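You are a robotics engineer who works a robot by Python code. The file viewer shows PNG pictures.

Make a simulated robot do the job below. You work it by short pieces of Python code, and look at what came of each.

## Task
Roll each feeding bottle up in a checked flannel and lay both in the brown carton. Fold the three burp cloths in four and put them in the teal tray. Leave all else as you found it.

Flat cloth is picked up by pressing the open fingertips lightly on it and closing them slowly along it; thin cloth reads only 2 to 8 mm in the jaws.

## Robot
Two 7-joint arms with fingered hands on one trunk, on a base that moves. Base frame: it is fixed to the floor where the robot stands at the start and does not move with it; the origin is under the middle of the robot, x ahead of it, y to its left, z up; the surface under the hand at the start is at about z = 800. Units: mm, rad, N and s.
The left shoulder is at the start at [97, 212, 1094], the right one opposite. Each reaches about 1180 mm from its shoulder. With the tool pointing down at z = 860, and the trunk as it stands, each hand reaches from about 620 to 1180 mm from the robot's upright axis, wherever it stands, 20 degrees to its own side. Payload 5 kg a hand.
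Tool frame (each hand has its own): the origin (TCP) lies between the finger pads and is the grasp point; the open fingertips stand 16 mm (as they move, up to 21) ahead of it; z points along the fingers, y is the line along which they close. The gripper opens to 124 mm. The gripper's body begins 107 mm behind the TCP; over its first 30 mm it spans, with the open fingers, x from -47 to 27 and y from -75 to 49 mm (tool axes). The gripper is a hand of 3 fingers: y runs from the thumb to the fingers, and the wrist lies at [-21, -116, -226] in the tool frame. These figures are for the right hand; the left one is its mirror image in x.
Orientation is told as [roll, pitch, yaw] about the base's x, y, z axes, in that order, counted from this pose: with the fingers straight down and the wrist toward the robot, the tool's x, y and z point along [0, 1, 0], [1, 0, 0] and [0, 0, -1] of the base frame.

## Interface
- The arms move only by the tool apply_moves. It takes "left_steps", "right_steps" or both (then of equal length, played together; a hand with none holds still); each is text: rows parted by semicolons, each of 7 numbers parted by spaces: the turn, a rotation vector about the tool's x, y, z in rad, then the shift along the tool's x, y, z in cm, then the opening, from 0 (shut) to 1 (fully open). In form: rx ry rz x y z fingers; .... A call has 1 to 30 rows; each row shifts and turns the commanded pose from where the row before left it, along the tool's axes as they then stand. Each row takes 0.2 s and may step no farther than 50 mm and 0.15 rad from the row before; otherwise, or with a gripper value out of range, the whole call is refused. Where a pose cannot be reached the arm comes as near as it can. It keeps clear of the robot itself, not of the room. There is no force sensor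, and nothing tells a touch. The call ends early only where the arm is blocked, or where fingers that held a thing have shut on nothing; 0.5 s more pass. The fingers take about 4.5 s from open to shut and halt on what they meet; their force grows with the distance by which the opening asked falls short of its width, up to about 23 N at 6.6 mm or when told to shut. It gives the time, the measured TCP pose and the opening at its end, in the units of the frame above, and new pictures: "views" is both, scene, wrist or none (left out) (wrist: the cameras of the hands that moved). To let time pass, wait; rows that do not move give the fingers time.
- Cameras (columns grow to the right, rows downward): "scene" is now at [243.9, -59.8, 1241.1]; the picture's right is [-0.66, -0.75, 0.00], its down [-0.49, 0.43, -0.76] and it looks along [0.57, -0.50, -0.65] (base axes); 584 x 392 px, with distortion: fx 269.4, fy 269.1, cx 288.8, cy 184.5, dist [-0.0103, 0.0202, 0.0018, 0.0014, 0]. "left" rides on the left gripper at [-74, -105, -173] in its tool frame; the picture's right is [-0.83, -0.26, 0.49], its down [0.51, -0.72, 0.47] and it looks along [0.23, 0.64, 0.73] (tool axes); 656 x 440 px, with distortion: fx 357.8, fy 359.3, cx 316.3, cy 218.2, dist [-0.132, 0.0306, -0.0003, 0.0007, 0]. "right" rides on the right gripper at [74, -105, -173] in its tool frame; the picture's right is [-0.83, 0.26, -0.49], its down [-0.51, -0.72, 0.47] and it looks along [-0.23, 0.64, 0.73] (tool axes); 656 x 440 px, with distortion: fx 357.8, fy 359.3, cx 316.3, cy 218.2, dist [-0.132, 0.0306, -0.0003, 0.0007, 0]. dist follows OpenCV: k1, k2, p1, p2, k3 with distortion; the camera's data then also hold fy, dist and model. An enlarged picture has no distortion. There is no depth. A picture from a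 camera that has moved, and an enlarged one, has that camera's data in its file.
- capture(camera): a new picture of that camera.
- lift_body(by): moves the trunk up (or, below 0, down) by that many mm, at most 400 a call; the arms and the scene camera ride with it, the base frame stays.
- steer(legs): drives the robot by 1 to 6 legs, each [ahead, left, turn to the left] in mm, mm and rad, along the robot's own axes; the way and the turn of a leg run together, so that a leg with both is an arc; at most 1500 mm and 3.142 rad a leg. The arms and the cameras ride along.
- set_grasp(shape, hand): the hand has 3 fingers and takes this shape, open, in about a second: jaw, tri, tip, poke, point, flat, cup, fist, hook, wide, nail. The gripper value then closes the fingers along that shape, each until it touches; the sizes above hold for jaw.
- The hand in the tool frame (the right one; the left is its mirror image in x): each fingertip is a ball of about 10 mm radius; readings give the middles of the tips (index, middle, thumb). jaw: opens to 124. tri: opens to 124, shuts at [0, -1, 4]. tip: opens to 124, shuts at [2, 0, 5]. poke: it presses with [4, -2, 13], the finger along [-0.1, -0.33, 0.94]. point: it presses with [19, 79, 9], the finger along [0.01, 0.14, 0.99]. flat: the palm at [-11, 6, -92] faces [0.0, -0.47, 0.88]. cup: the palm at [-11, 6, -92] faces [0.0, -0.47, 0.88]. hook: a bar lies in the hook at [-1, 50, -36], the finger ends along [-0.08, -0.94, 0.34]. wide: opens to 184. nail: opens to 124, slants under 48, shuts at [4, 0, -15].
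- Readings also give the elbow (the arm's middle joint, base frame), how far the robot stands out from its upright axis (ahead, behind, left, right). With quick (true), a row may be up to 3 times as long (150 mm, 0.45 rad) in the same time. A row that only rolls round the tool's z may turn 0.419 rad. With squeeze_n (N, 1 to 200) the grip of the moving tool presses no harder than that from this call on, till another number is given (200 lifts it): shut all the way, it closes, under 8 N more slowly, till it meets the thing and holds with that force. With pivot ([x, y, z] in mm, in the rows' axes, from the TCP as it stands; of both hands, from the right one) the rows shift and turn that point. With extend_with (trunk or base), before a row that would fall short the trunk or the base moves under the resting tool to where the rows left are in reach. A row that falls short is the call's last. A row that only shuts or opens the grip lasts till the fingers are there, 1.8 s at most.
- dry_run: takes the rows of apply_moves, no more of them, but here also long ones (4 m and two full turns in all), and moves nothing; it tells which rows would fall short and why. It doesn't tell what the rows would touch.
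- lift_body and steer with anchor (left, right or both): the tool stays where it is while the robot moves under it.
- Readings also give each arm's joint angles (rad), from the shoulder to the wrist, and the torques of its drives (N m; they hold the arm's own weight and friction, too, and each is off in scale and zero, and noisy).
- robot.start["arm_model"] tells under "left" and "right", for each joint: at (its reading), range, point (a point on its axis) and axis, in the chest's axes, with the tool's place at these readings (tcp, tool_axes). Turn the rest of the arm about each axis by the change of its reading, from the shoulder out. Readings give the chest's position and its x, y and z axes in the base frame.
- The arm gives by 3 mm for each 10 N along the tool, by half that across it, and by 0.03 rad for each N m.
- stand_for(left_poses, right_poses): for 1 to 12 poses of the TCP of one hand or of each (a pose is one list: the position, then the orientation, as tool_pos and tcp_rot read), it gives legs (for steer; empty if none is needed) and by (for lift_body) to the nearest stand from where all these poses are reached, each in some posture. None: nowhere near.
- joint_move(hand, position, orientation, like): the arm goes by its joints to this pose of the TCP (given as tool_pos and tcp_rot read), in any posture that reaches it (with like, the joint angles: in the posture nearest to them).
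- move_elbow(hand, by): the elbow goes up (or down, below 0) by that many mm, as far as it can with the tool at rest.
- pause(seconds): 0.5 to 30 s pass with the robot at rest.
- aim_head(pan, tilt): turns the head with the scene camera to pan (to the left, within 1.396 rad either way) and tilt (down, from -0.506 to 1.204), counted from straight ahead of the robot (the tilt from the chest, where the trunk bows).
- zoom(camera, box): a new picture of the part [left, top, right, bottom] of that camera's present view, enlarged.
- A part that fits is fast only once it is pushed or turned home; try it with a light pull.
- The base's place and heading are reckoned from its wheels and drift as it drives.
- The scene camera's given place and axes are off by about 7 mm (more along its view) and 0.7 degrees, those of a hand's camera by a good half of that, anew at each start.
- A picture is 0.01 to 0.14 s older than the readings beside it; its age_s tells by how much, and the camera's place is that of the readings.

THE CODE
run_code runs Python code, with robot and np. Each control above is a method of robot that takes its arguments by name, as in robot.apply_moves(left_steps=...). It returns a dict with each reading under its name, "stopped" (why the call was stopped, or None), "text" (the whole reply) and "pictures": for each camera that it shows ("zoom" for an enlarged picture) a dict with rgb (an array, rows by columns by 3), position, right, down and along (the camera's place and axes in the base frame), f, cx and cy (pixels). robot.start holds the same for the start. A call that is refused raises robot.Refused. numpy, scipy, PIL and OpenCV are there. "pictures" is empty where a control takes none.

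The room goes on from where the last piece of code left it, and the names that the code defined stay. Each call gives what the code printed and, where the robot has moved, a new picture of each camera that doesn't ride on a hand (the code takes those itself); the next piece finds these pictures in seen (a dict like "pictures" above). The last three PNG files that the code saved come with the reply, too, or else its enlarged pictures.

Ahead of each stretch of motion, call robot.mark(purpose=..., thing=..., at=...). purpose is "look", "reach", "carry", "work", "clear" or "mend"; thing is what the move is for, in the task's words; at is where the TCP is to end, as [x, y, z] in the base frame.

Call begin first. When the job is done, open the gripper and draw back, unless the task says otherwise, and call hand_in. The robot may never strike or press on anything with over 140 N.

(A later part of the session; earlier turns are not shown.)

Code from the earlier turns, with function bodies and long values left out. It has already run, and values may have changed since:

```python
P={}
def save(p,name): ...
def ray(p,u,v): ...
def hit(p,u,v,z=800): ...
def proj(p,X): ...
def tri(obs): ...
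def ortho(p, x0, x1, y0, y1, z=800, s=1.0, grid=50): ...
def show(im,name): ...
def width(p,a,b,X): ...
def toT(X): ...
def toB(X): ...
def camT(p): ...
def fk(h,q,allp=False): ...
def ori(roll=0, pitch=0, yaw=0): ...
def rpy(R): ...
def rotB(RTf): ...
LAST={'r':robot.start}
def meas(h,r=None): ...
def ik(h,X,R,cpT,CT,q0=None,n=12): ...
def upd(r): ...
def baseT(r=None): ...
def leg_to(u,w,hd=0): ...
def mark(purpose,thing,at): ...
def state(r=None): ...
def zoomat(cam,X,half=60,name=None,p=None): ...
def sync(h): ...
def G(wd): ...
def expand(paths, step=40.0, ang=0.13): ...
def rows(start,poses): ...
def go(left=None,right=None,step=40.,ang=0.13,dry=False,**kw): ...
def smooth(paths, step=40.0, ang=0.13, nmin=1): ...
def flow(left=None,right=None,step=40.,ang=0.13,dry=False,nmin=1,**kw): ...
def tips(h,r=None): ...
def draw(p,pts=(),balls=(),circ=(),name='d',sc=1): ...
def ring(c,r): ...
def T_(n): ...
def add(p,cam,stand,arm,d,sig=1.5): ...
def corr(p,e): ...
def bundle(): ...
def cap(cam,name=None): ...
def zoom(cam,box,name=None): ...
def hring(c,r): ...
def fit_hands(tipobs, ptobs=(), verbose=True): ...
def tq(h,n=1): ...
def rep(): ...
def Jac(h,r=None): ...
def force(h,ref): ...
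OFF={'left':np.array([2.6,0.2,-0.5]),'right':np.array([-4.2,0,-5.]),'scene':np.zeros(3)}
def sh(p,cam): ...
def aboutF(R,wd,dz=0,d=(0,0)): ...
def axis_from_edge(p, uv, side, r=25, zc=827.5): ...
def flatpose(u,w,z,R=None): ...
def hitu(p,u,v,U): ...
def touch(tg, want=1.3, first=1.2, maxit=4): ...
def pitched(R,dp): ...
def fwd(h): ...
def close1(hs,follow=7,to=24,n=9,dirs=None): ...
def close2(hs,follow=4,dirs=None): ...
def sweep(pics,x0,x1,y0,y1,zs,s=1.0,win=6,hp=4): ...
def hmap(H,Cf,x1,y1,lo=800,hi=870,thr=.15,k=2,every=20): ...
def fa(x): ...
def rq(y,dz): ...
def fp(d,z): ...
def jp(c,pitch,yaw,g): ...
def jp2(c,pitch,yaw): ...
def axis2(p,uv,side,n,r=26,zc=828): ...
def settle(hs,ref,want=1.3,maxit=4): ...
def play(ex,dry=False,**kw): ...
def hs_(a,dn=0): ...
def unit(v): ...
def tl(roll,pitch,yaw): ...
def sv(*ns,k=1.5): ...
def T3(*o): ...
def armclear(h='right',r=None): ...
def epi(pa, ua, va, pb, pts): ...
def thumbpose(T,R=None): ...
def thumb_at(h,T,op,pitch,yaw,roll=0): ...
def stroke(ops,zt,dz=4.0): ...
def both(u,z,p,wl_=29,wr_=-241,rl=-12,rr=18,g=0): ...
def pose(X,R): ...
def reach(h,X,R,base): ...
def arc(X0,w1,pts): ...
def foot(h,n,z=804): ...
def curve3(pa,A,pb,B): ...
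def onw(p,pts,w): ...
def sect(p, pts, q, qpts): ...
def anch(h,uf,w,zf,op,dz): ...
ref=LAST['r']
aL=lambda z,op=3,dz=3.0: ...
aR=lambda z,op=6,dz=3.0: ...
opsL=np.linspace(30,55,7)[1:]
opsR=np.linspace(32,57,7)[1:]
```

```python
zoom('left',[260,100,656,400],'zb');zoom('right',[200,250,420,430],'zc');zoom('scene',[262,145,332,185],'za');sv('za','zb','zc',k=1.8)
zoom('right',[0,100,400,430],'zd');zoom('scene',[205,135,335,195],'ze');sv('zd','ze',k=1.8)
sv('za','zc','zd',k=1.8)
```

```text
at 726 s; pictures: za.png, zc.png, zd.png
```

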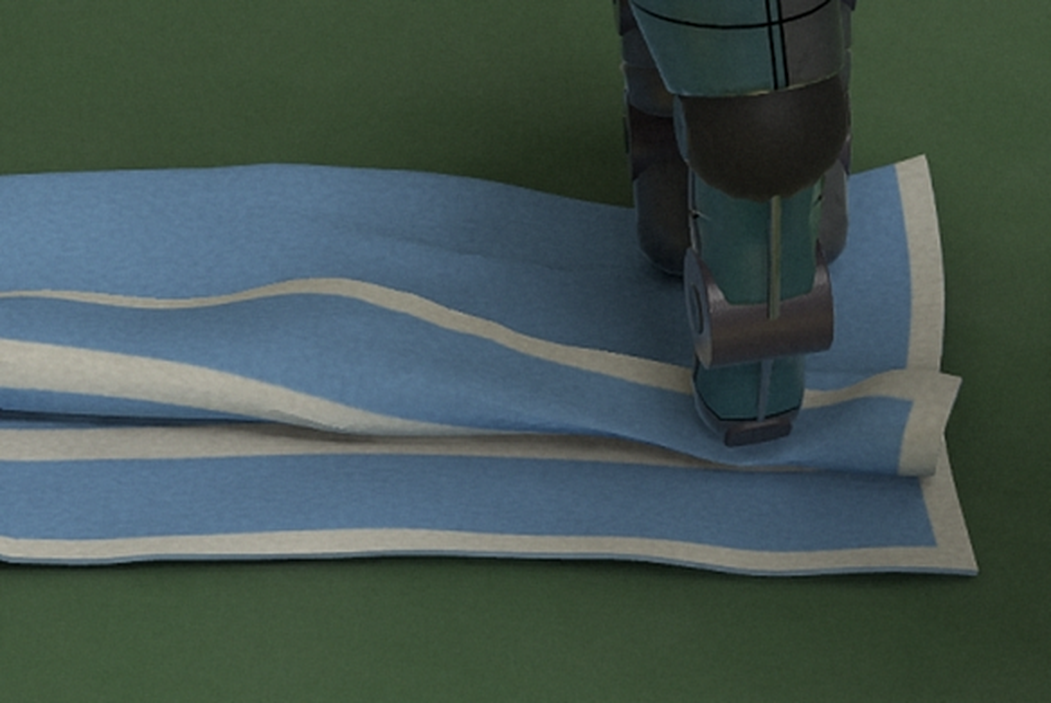

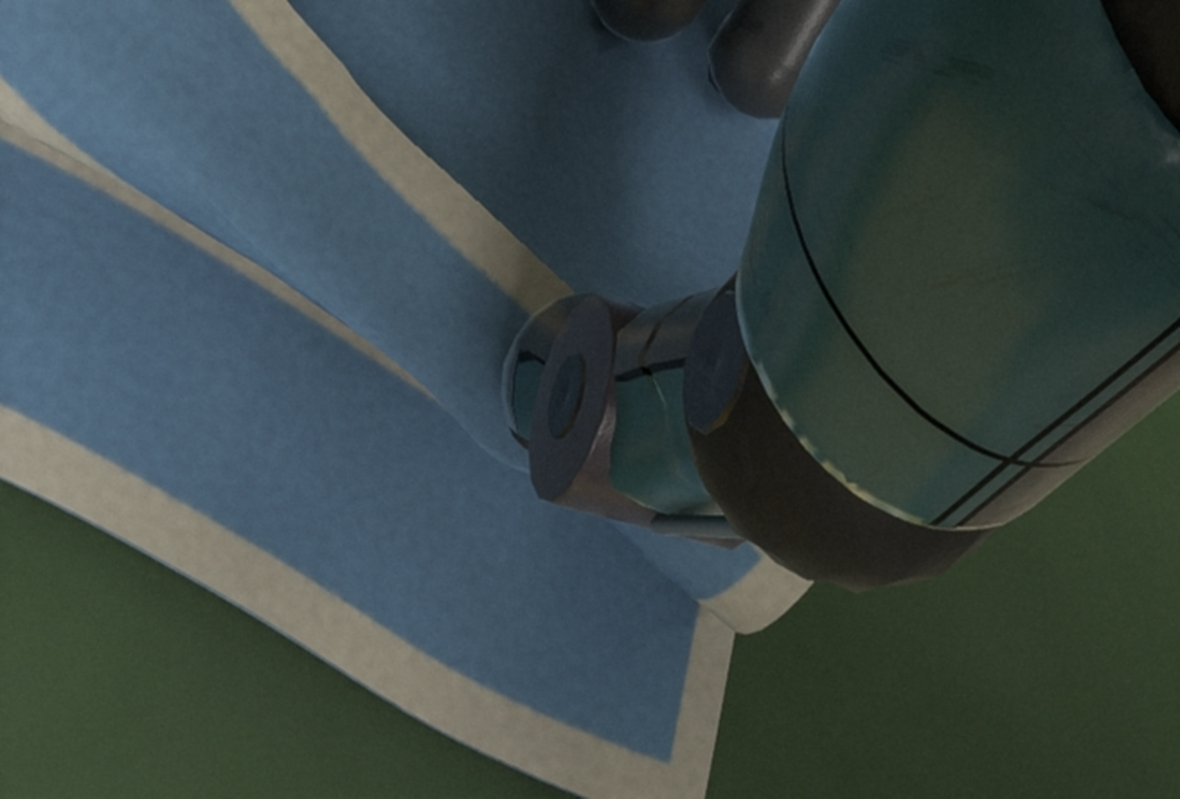

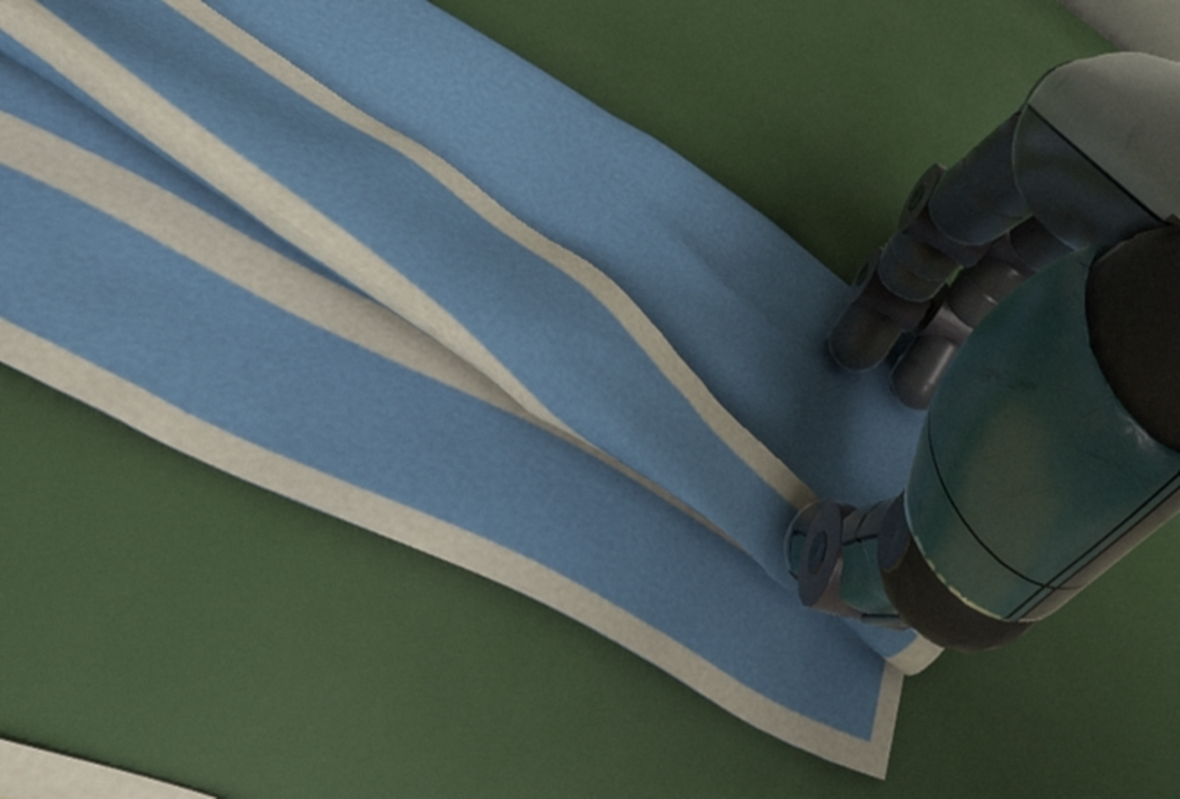

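```python
k=1.8;za=P['za'];zd=sh(P['zd'],'right')
hemA=[(0,291),(100,296),(180,300),(250,290),(330,278),(400,292),(470,318),(530,338),(600,351),(680,362)]
hemD=[(200,0),(300,70),(420,145),(520,222),(610,280),(680,358),(750,432),(820,497)]
sect(za,hemA,zd,hemD)
print('corner R',[hit(za,963/k,378/k,z).round() for z in (810,820,830)])
print('crest R',T3((za,935,472),(zd,910,674)),'lower corner',T3((za,978,572),(zd,884,778)))
print(tips('right')+OFF['right'])
```

```text
[983. 337. 810.]   [980. 317. 810.]   [976. 301. 812.]   [972. 287. 816.]   [968. 271. 822.]   [962. 258. 822.]   [959. 244. 818.]   [957. 233. 815.]   [952. 219. 815.]   [948. 204. 815.]
corner R [array([949., 149., 810.]), array([934., 152., 820.]), array([919., 154., 830.])]
crest R (array([915.54, 157.81, 812.02]), [0.9, 0.9]) lower corner (array([893.44, 152.81, 804.2 ]), [0.3, 0.3])
[[1006.77  200.59  813.28]
 [1004.67  176.89  813.03]
 [ 925.77  193.24  817.65]]
at 726 s; pictures: none, as the robot has not moved
```

```python
def tanch(h,ut,w,zt_,op,dz):
    # thumb centre fixed (told); dz = thumb above fingers
    s=10.8+0.495*op;zt=5.0 if h=='right' else 4.6
    p=np.degrees(np.arcsin((dz-(zt-3.5))/(2*s)));R=ori(0,p,0)
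    return np.array([ut,w,zt_])-R@np.array([0,-s,3.5]),R,G(op)
ops=np.linspace(57,8,11)[1:]
go(right=[(*tanch('right',931.5,192,820.6,57,-0.8),2)]+[(*tanch('right',931.5,192,820.6,o,-0.4 if o>25 else 0.5),1) for o in ops],squeeze_n=10)
print(LAST['r']['right_fingertips'],tips('right'),force('right',ref))
zoom('right',[100,190,420,430],'zc');zoom('scene',[255,140,335,190],'za');zoom('left',[400,60,656,300],'zb');sv('za','zb','zc',k=1.6)
```

```text
right at [946.5 192.8 824.2] [ 0. -2. -0.] err [ 0.4  0.8 -0.4] grip 11.9
[[8.1, 12.9, 5.0], [-14.6, 14.1, 4.8], [0.3, -16.6, 2.7]] [[959.59 200.94 819.65]
 [960.77 178.24 819.9 ]
 [930.02 193.15 820.92]] (array([0.7, 0.2, 1.8]), np.float64(2.4))
at 730 s; pictures: scene, za.png, zb.png, zc.png
```

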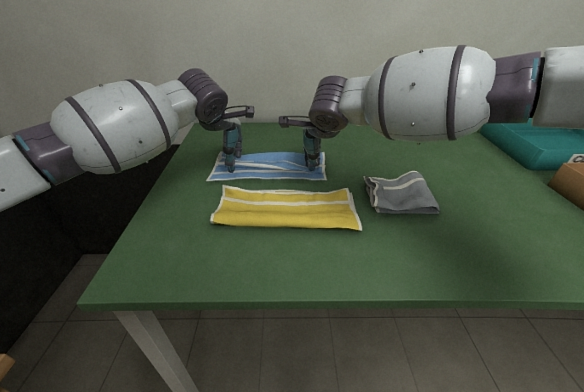

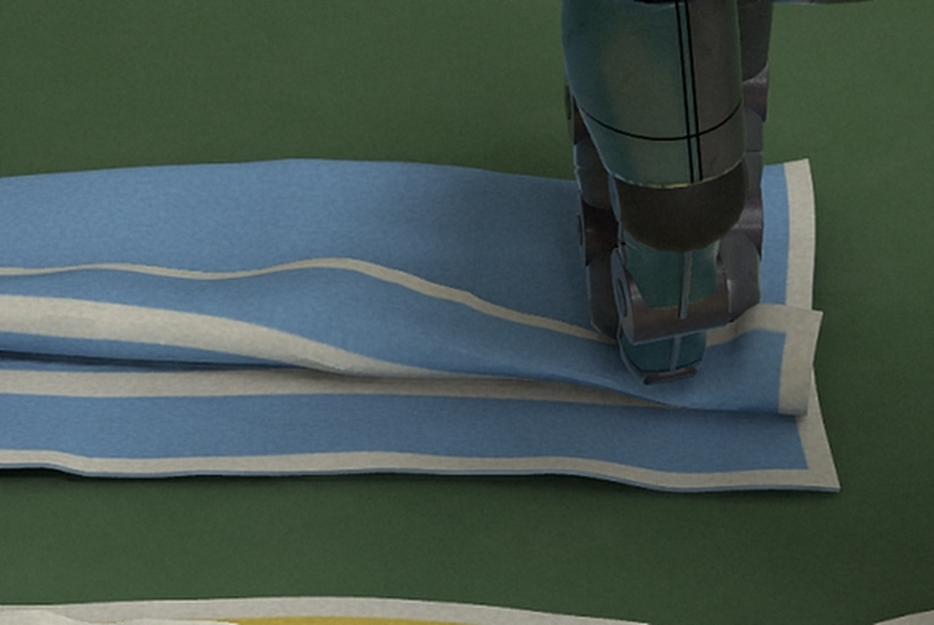

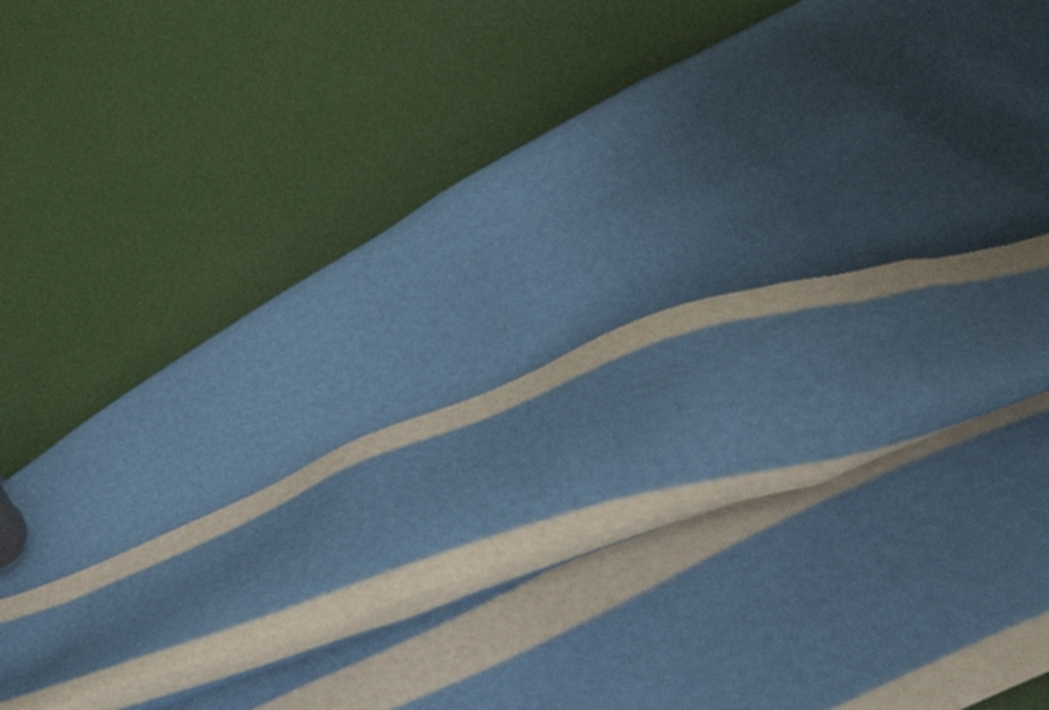

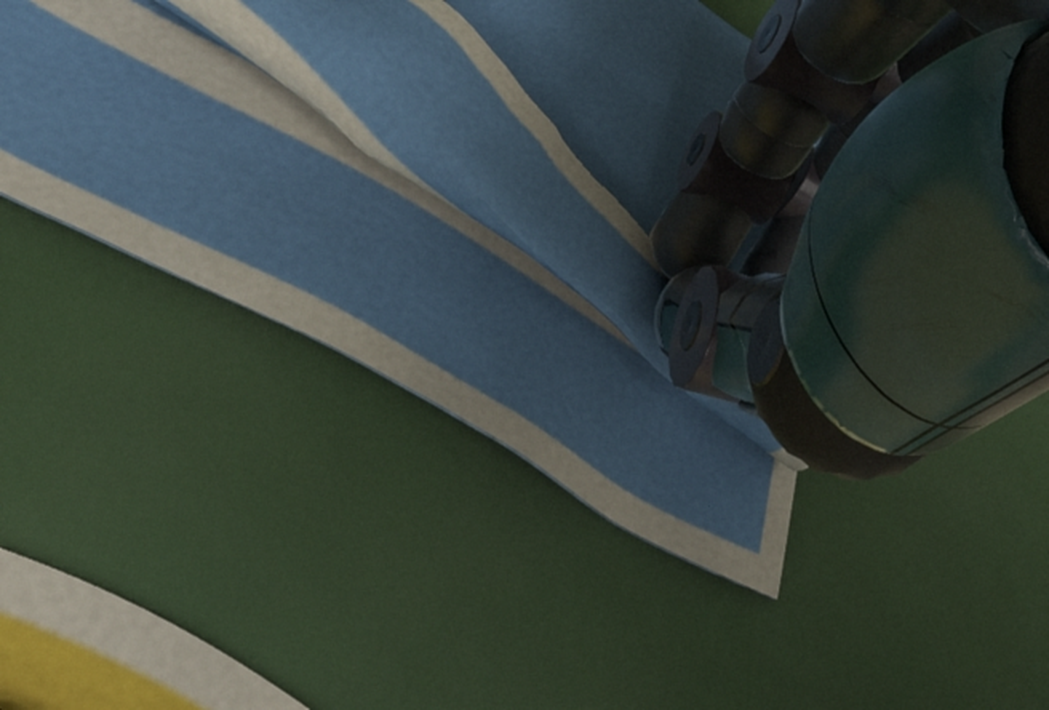

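```python
a2=lambda uf,z,op,dz: anch('right',uf,192,z,op,dz)
go(right=[(*a2(955,819.3,12,4),1),(*a2(954,819,14,8),1),(*a2(952,819,20,12),2)],squeeze_n=10)
print(LAST['r']['right_fingertips'],tips('right'),force('right',ref))
zoom('right',[100,190,420,430],'zc');zoom('scene',[255,140,335,190],'za');zoom('left',[400,60,656,300],'zb');sv('za','zc',k=1.6)
```

```text
right at [937.5 193.2 829.5] [ 0.1 14.9  0. ] err [0.  1.2 0.3] grip 19.1
[[9.0, 18.8, 5.6], [-14.9, 20.2, 5.4], [-0.3, -20.6, 4.0]] [[954.27 202.2  819.27]
 [955.68 178.3  819.06]
 [916.61 192.88 830.93]] (array([ 1.1, -0.5,  1. ]), np.float64(1.5))
at 731 s; pictures: scene, zb.png, za.png, zc.png
```

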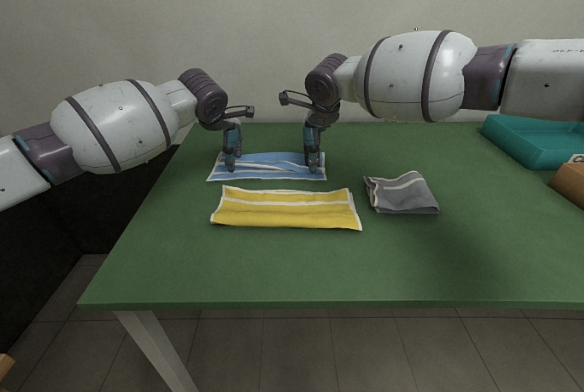

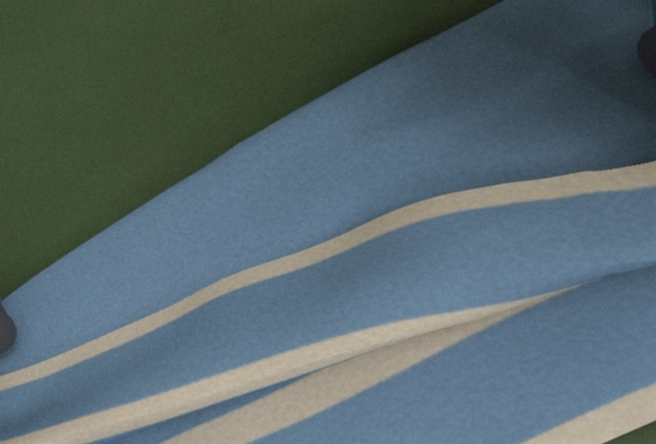

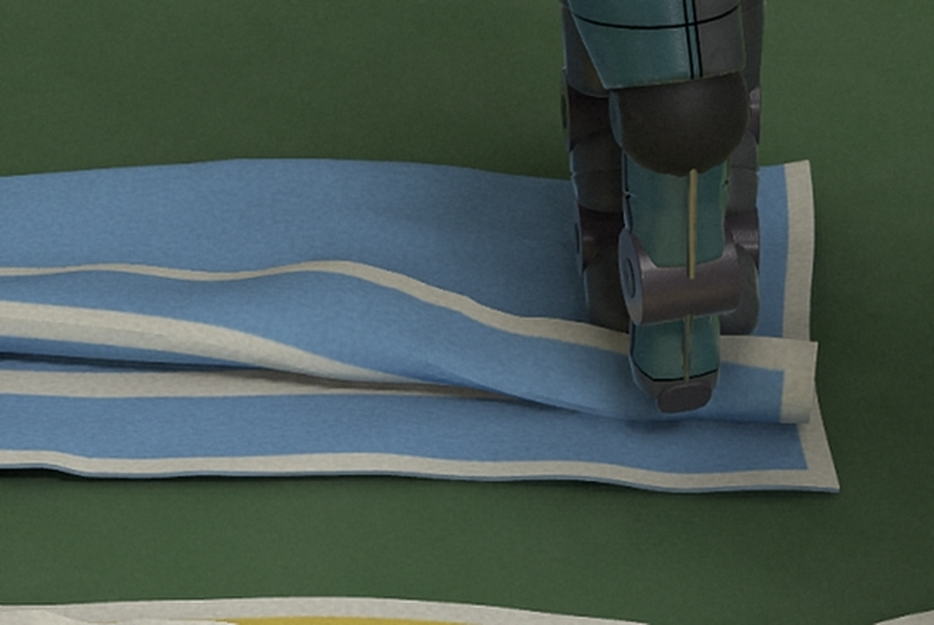

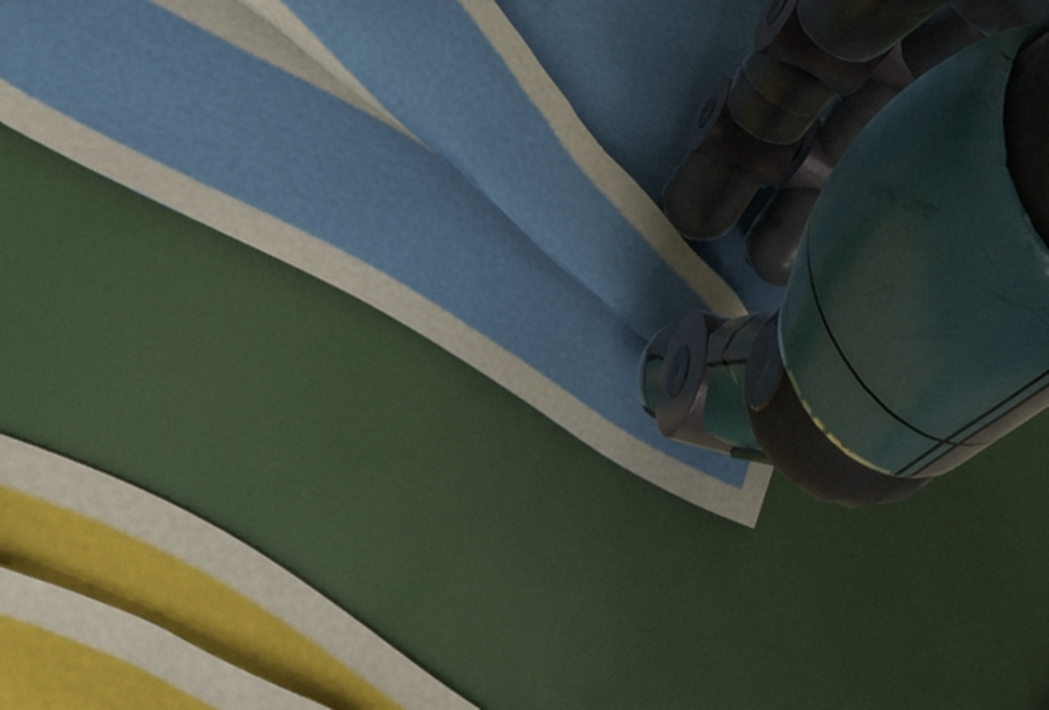

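```python
go(right=[(*a2(938,819.8,22,12),4)],squeeze_n=10)
print(LAST['r']['right_fingertips'],tips('right'),force('right',ref))
zoom('right',[100,190,420,430],'zc');zoom('scene',[255,140,335,190],'za');sv('za','zc',k=1.6)
```

```text
right at [922.5 192.3 830.6] [ 0.  14.3 -0. ] err [0.  0.3 0.6] grip 21.5
[[9.2, 19.8, 5.1], [-15.3, 21.3, 4.8], [-0.3, -20.6, 4.0]] [[940.39 201.5  820.78]
 [941.91 177.   820.7 ]
 [901.5  192.02 831.8 ]] (array([ 2. , -0.3,  1.9]), np.float64(3.0))
at 733 s; pictures: scene, za.png, za.png, zc.png
```

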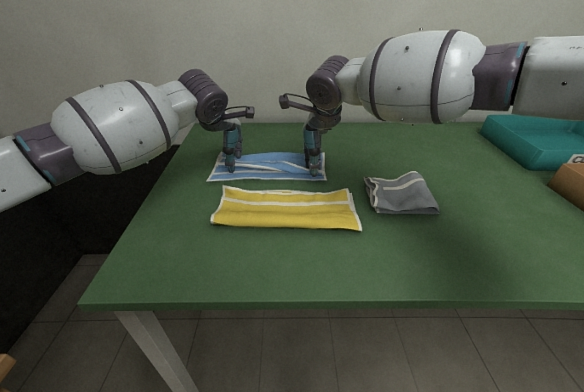

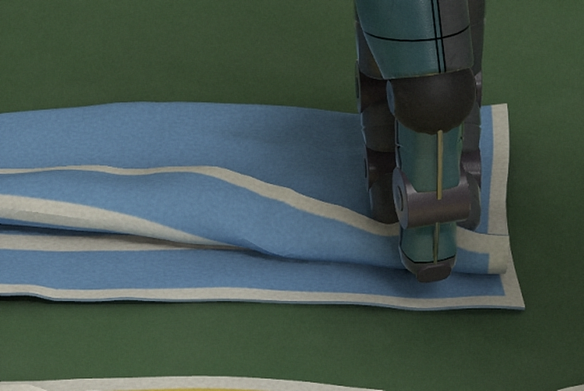

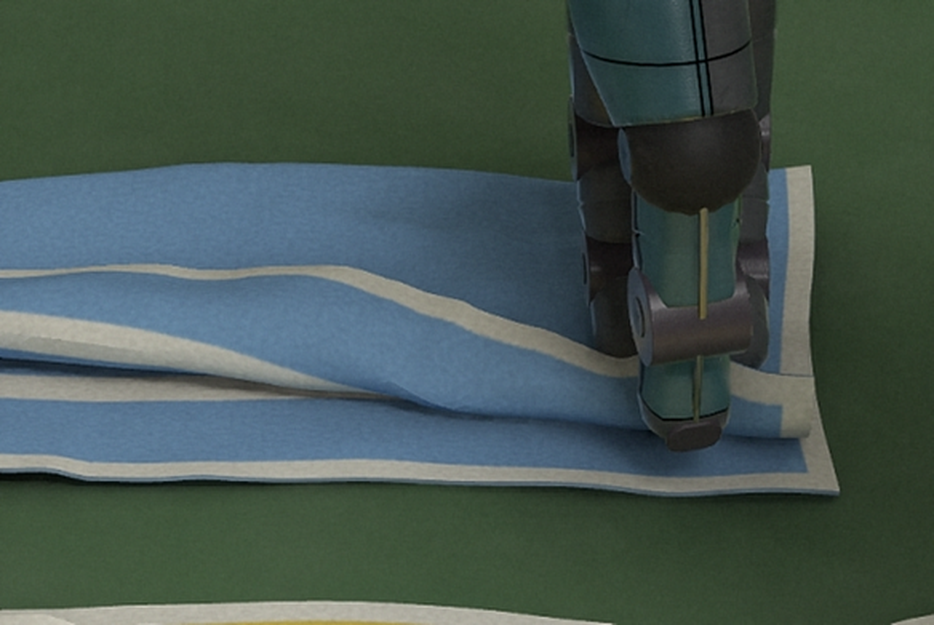

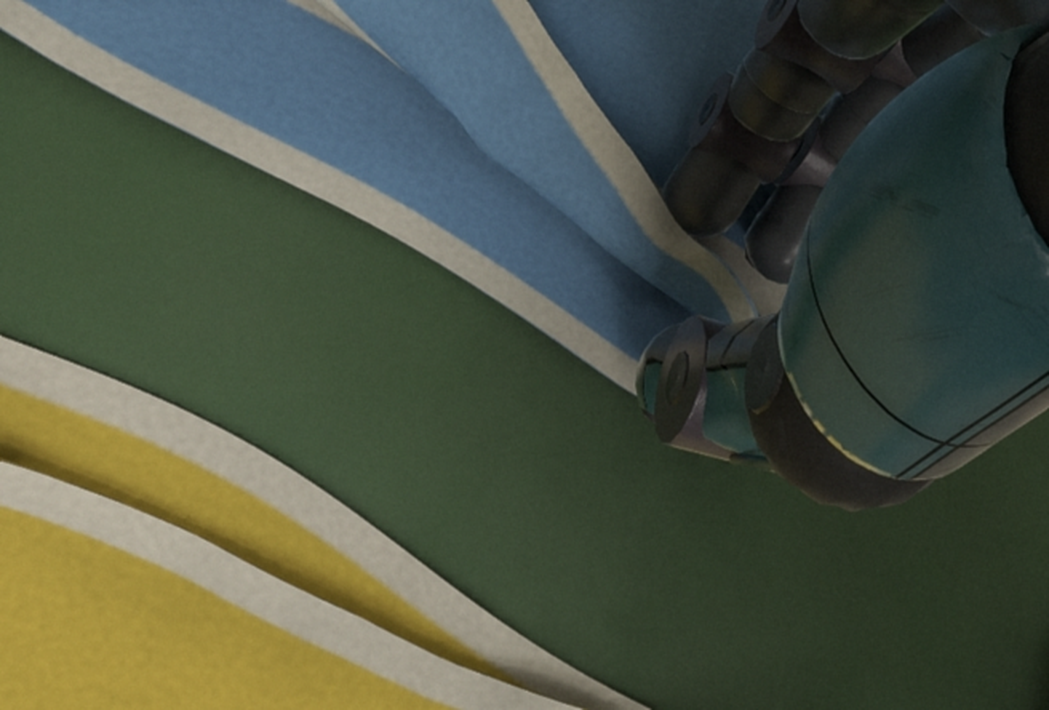

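```python
go(right=[(*a2(922,821,26,14),4),(*a2(906,821.5,26,14),4)],squeeze_n=10)
print(LAST['r']['right_fingertips'],tips('right'),force('right',ref))
zoom('right',[0,120,420,430],'zc');zoom('scene',[205,135,335,195],'za');zoom('left',[260,60,656,400],'zb');sv('za','zb','zc',k=1.6)
```

```text
right at [888.9 192.1 832.7] [ 0.  15.4  0. ] err [0.2 0.1 0. ] grip 25.2
[[8.8, 22.0, 4.8], [-15.2, 22.0, 4.8], [0.0, -22.8, 3.4]] [[908.84 200.87 822.23]
 [908.85 176.87 822.23]
 [866.03 192.04 835.48]] (array([ 1.5, -0.3,  2. ]), np.float64(2.8))
at 735 s; pictures: scene, za.png, zb.png, zc.png
```

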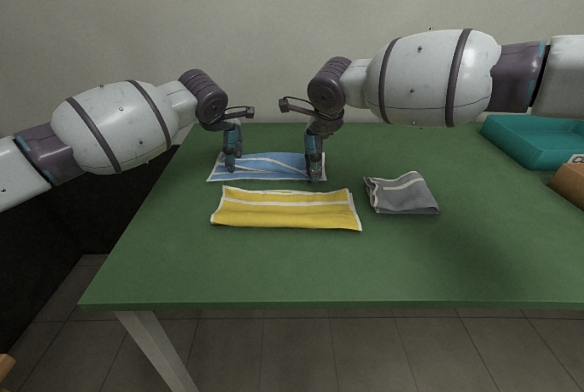

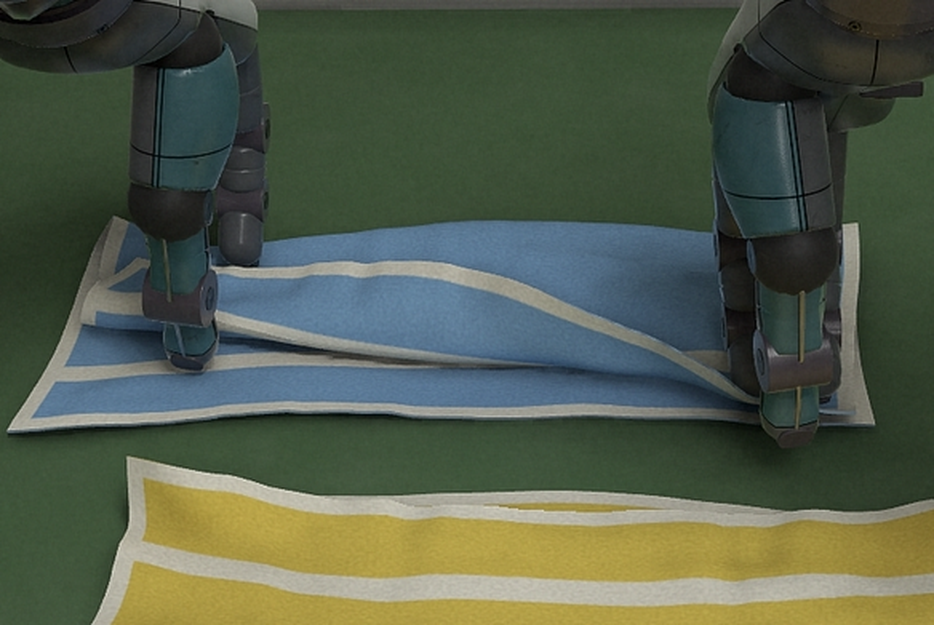

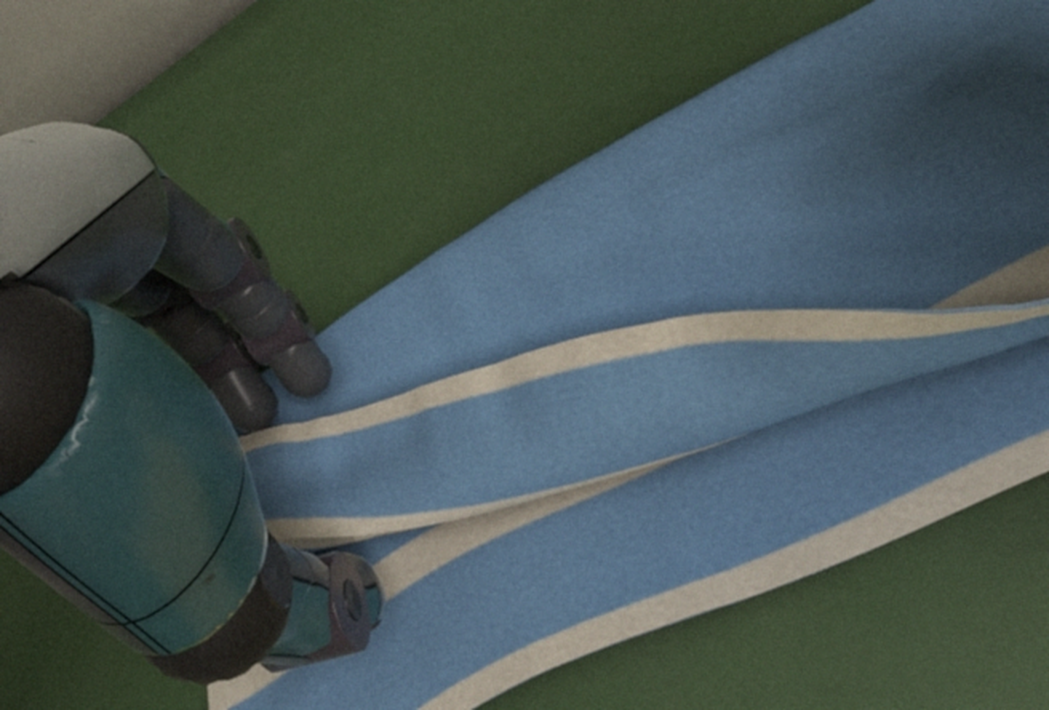

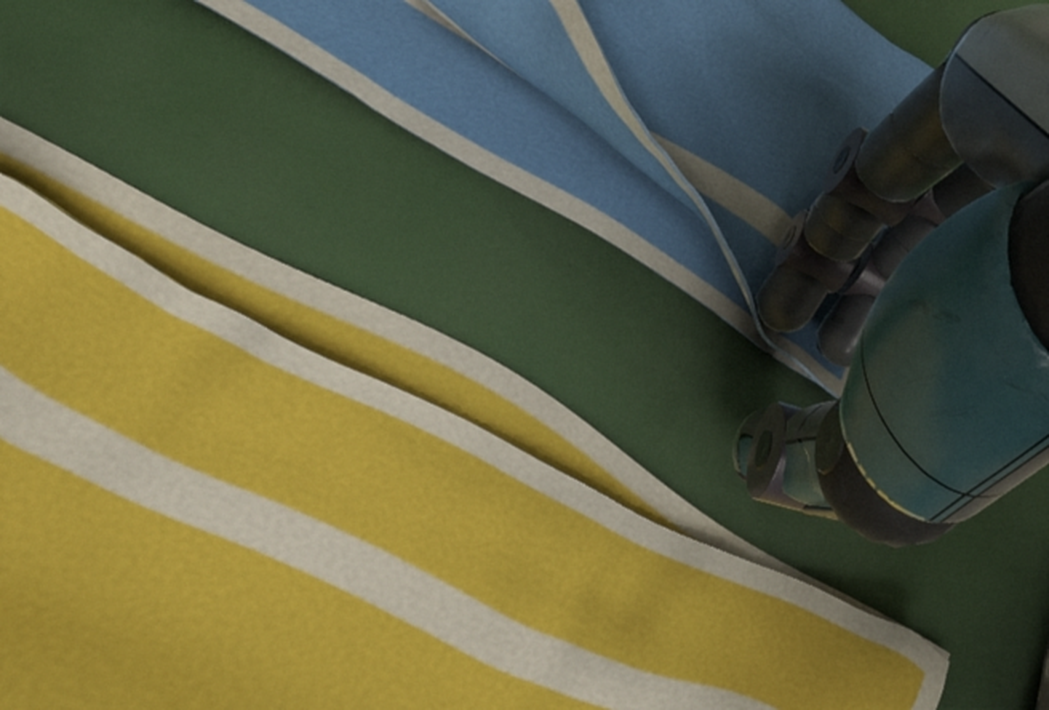

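```python
a3=lambda uf,w,z,op,dz: anch('left',uf,w,z,op,dz)
go(left=[(*a3(1014,418,812.5,55,16),2),(*a3(1012,405,814,48,28),2),(*a3(1003,392,813,42,28),2),(*a3(968,396,812.5,40,28),7)],
   right=[(*a2(903,819.2,26,14),2),(*a2(903,819,26,14),2),(*a2(903,819,26,14),2),(*a2(903,819,26,14),7)],squeeze_n=10)
print(tips('left'),force('left',ref),force('right',ref))
zoom('right',[0,60,420,400],'zc');zoom('scene',[205,135,335,195],'za');zoom('left',[230,150,600,430],'zb');sv('za','zb',k=1.6)
```

```text
left at [941.1 396.3 828.3] [-0.2 26.4 -0. ] err [ 1.1  0.3 -1.9] grip 40.3
right at [886.6 192.6 830.2] [ 0.1 15.5  0. ] err [0.8 0.6 0. ] grip 26.1
[[966.34 388.46 810.77]
 [965.91 411.16 810.57]
 [912.95 396.68 838.6 ]] (array([ 3. ,  0.1, -0.4]), np.float64(0.4)) (array([ 1.2, -0.8,  2.9]), np.float64(3.4))
at 738 s; pictures: scene, zb.png, za.png, zb.png
```

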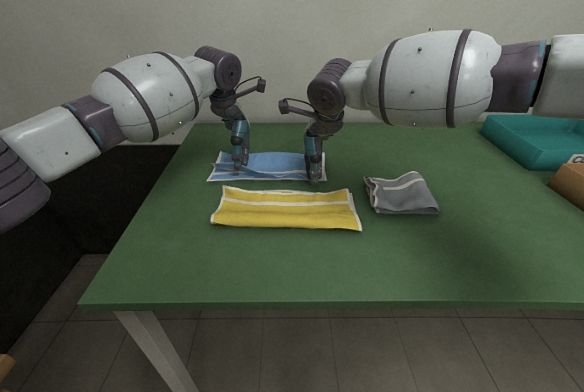

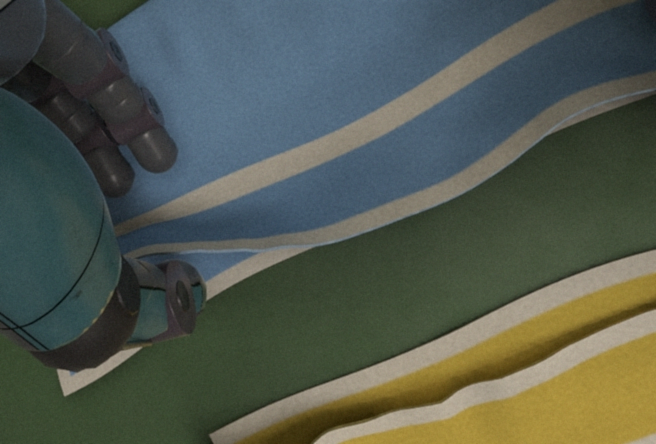

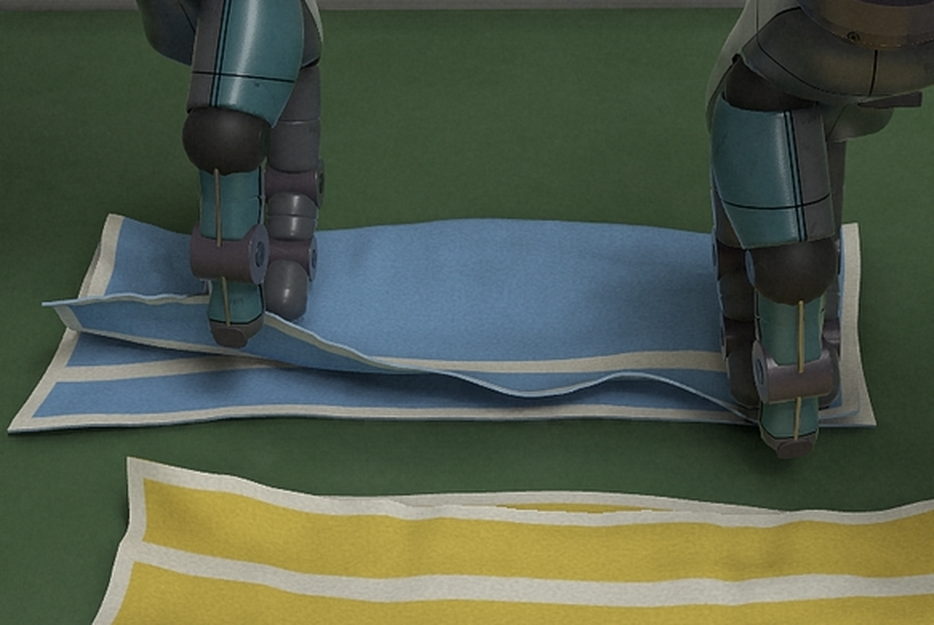

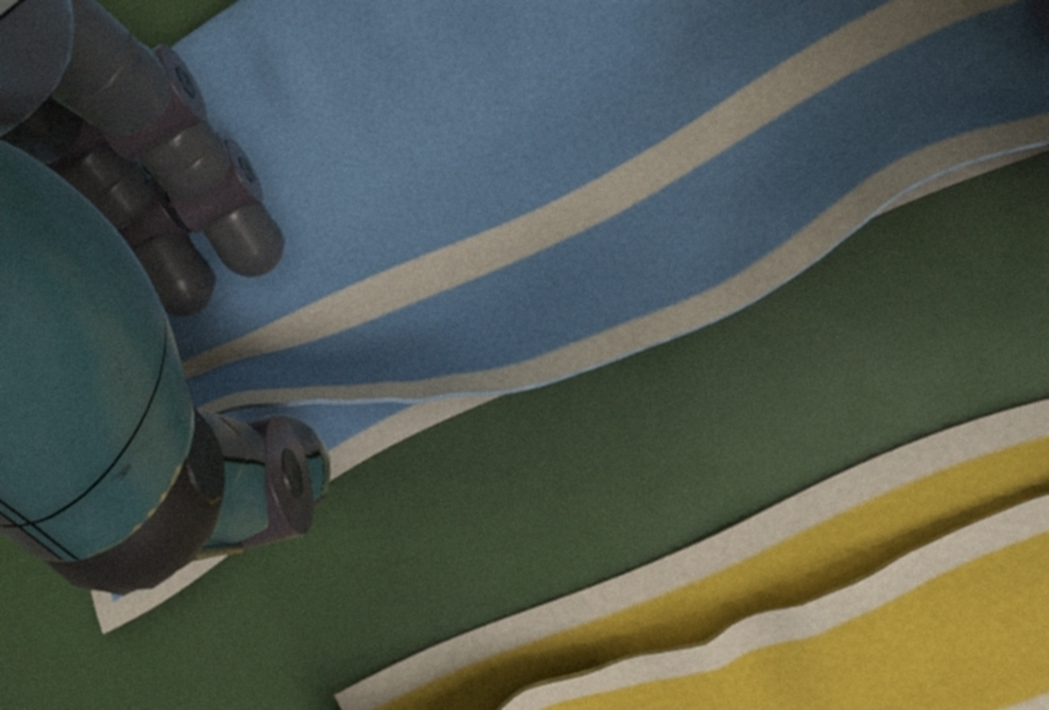

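```python
go(left=[(*a3(945,410,815,44,32),4),(*a3(905,432,815.5,44,32),7)],squeeze_n=10)
print(tips('left'),force('left',ref),force('right',ref))
zoom('right',[0,60,420,400],'zc');zoom('scene',[200,135,335,200],'za');zoom('left',[230,120,656,430],'zb');sv('za','zb',k=1.6)
```

```text
left at [876.4 432.1 834.5] [-0.1 28.5 -0.1] err [ 0.4  0.1 -0.6] grip 41.8
[[901.96 423.54 814.57]
 [902.41 447.34 814.29]
 [846.22 432.02 846.23]] (array([ 3.4, -0.3,  0.8]), np.float64(1.7)) (array([ 0. , -1.1,  3.9]), np.float64(3.4))
at 741 s; pictures: scene, zb.png, za.png, zb.png
```

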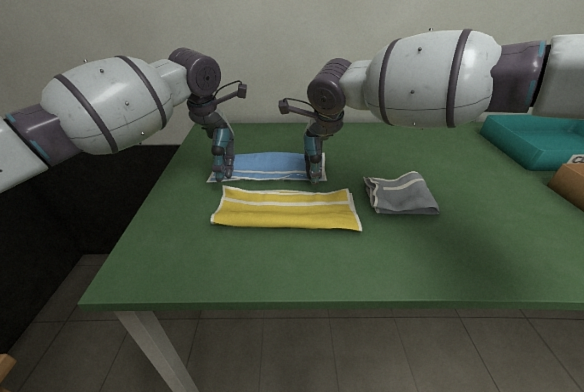

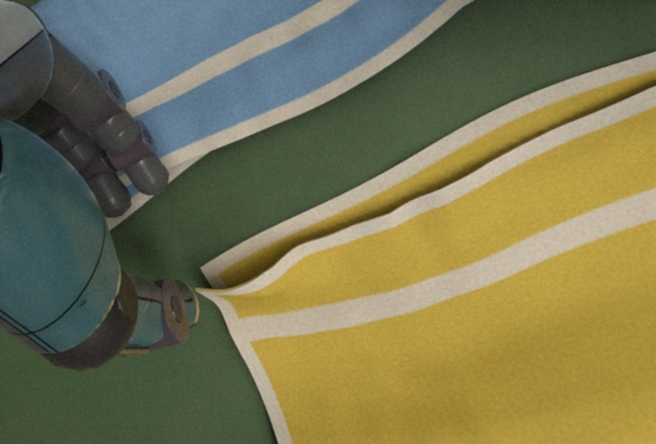

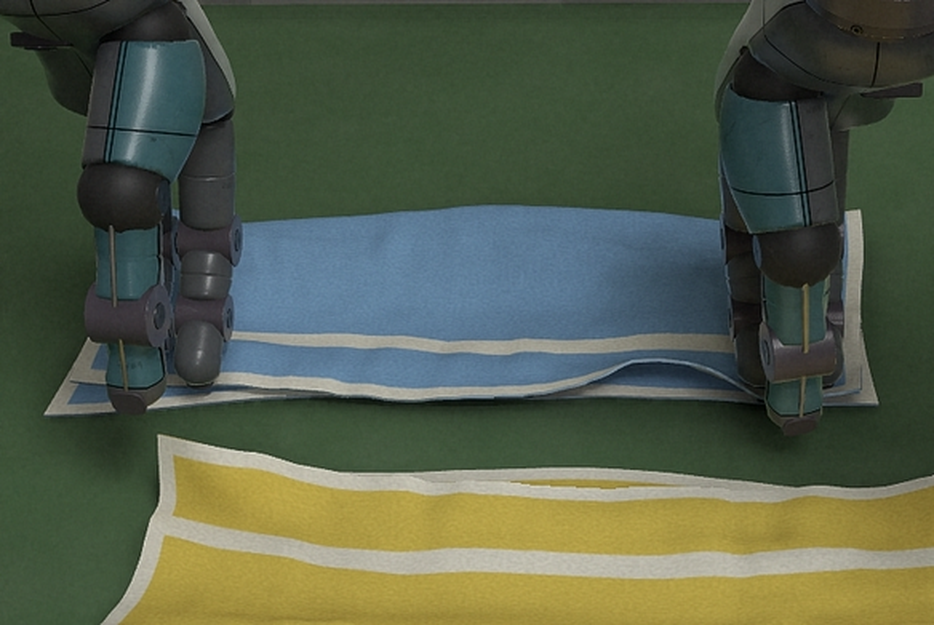

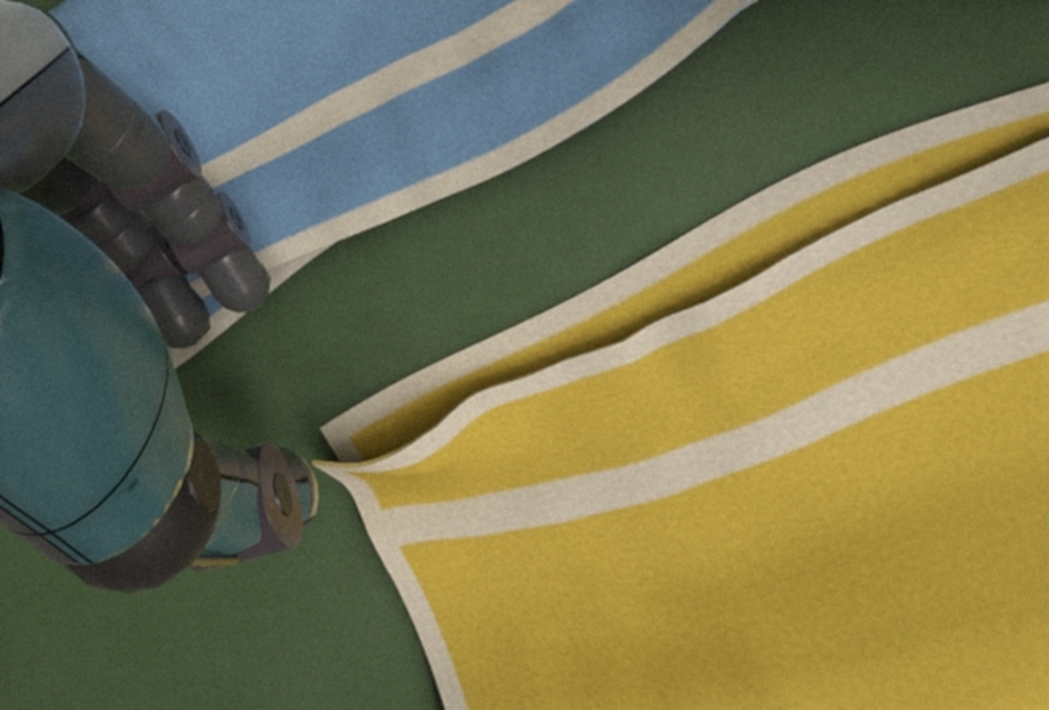

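```python
def lowarm(h='left',r=None):
    r=r or LAST['r'];X,R=meas(h,r);W=X+R@np.array([-21 if h=='right' else 21,-116,-226.]);E=toT(np.array(r[h+'_elbow']))
    return round(min((E+(W-E)*t)[2]-(90 if .33<t<.87 else 65)-803 for t in np.linspace(0,1,21))),E.round()
mark('reach','blue burp cloth, right edge',[958,176,850])
Rh=ori(0,-30,-78)
wl=[([886,432,862],ori(0,24,-4),G(36)),([925,420,900],ori(0,0,-35),G(15)),([950,375,885],ori(0,-24,-70),0),([955,356,862],Rh,0)]
wr=[([890,191,858],ori(0,13,5),G(28)),([915,180,890],ori(0,5,40),G(38)),([948,172,875],ori(0,0,80),G(44)),([958,172,852],ori(0,-0.8,90),G(44))]
flow(left=wl,right=wr,step=30,ang=.14,squeeze_n=10)
state();print(lowarm(),lowarm('right'))
zoom('right',[100,140,560,440],'zc');zoom('scene',[200,130,345,200],'za');zoom('left',[230,100,656,430],'zb');sv('za','zb','zc',k=1.6)
```

```text
left at [955.4 355.8 860.1] [ -0.1 -30.1 -78. ] err [ 0.4 -0.2 -1.9] grip 0.0
right at [958.4 173.1 851.9] [-0.1 -0.9 90.2] err [ 0.4  1.1 -0.1] grip 43.5
left [955.4 355.8 860.1] [ -0.1 -30.1 -78. ] grip 0.0 jaw q [ 1.73  0.55 -0.84  1.11  2.01 -1.15 -1.12] elbow [514. 695. 925.]
right [958.4 173.1 851.9] [-0.1 -0.9 90.2] grip 43.5 jaw q [ 2.12  0.42 -1.45  0.91  2.06 -1.31 -1.17] elbow [ 571. -118. 1066.]
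t 744.3 base (array([ 22.43, 262.32]), np.float64(-0.007402838989451654)) chest [ 107.  259. 1106.]
(57, array([514., 695., 925.])) (176, array([ 571., -118., 1066.]))
at 744 s; pictures: scene, za.png, zb.png, zc.png
```

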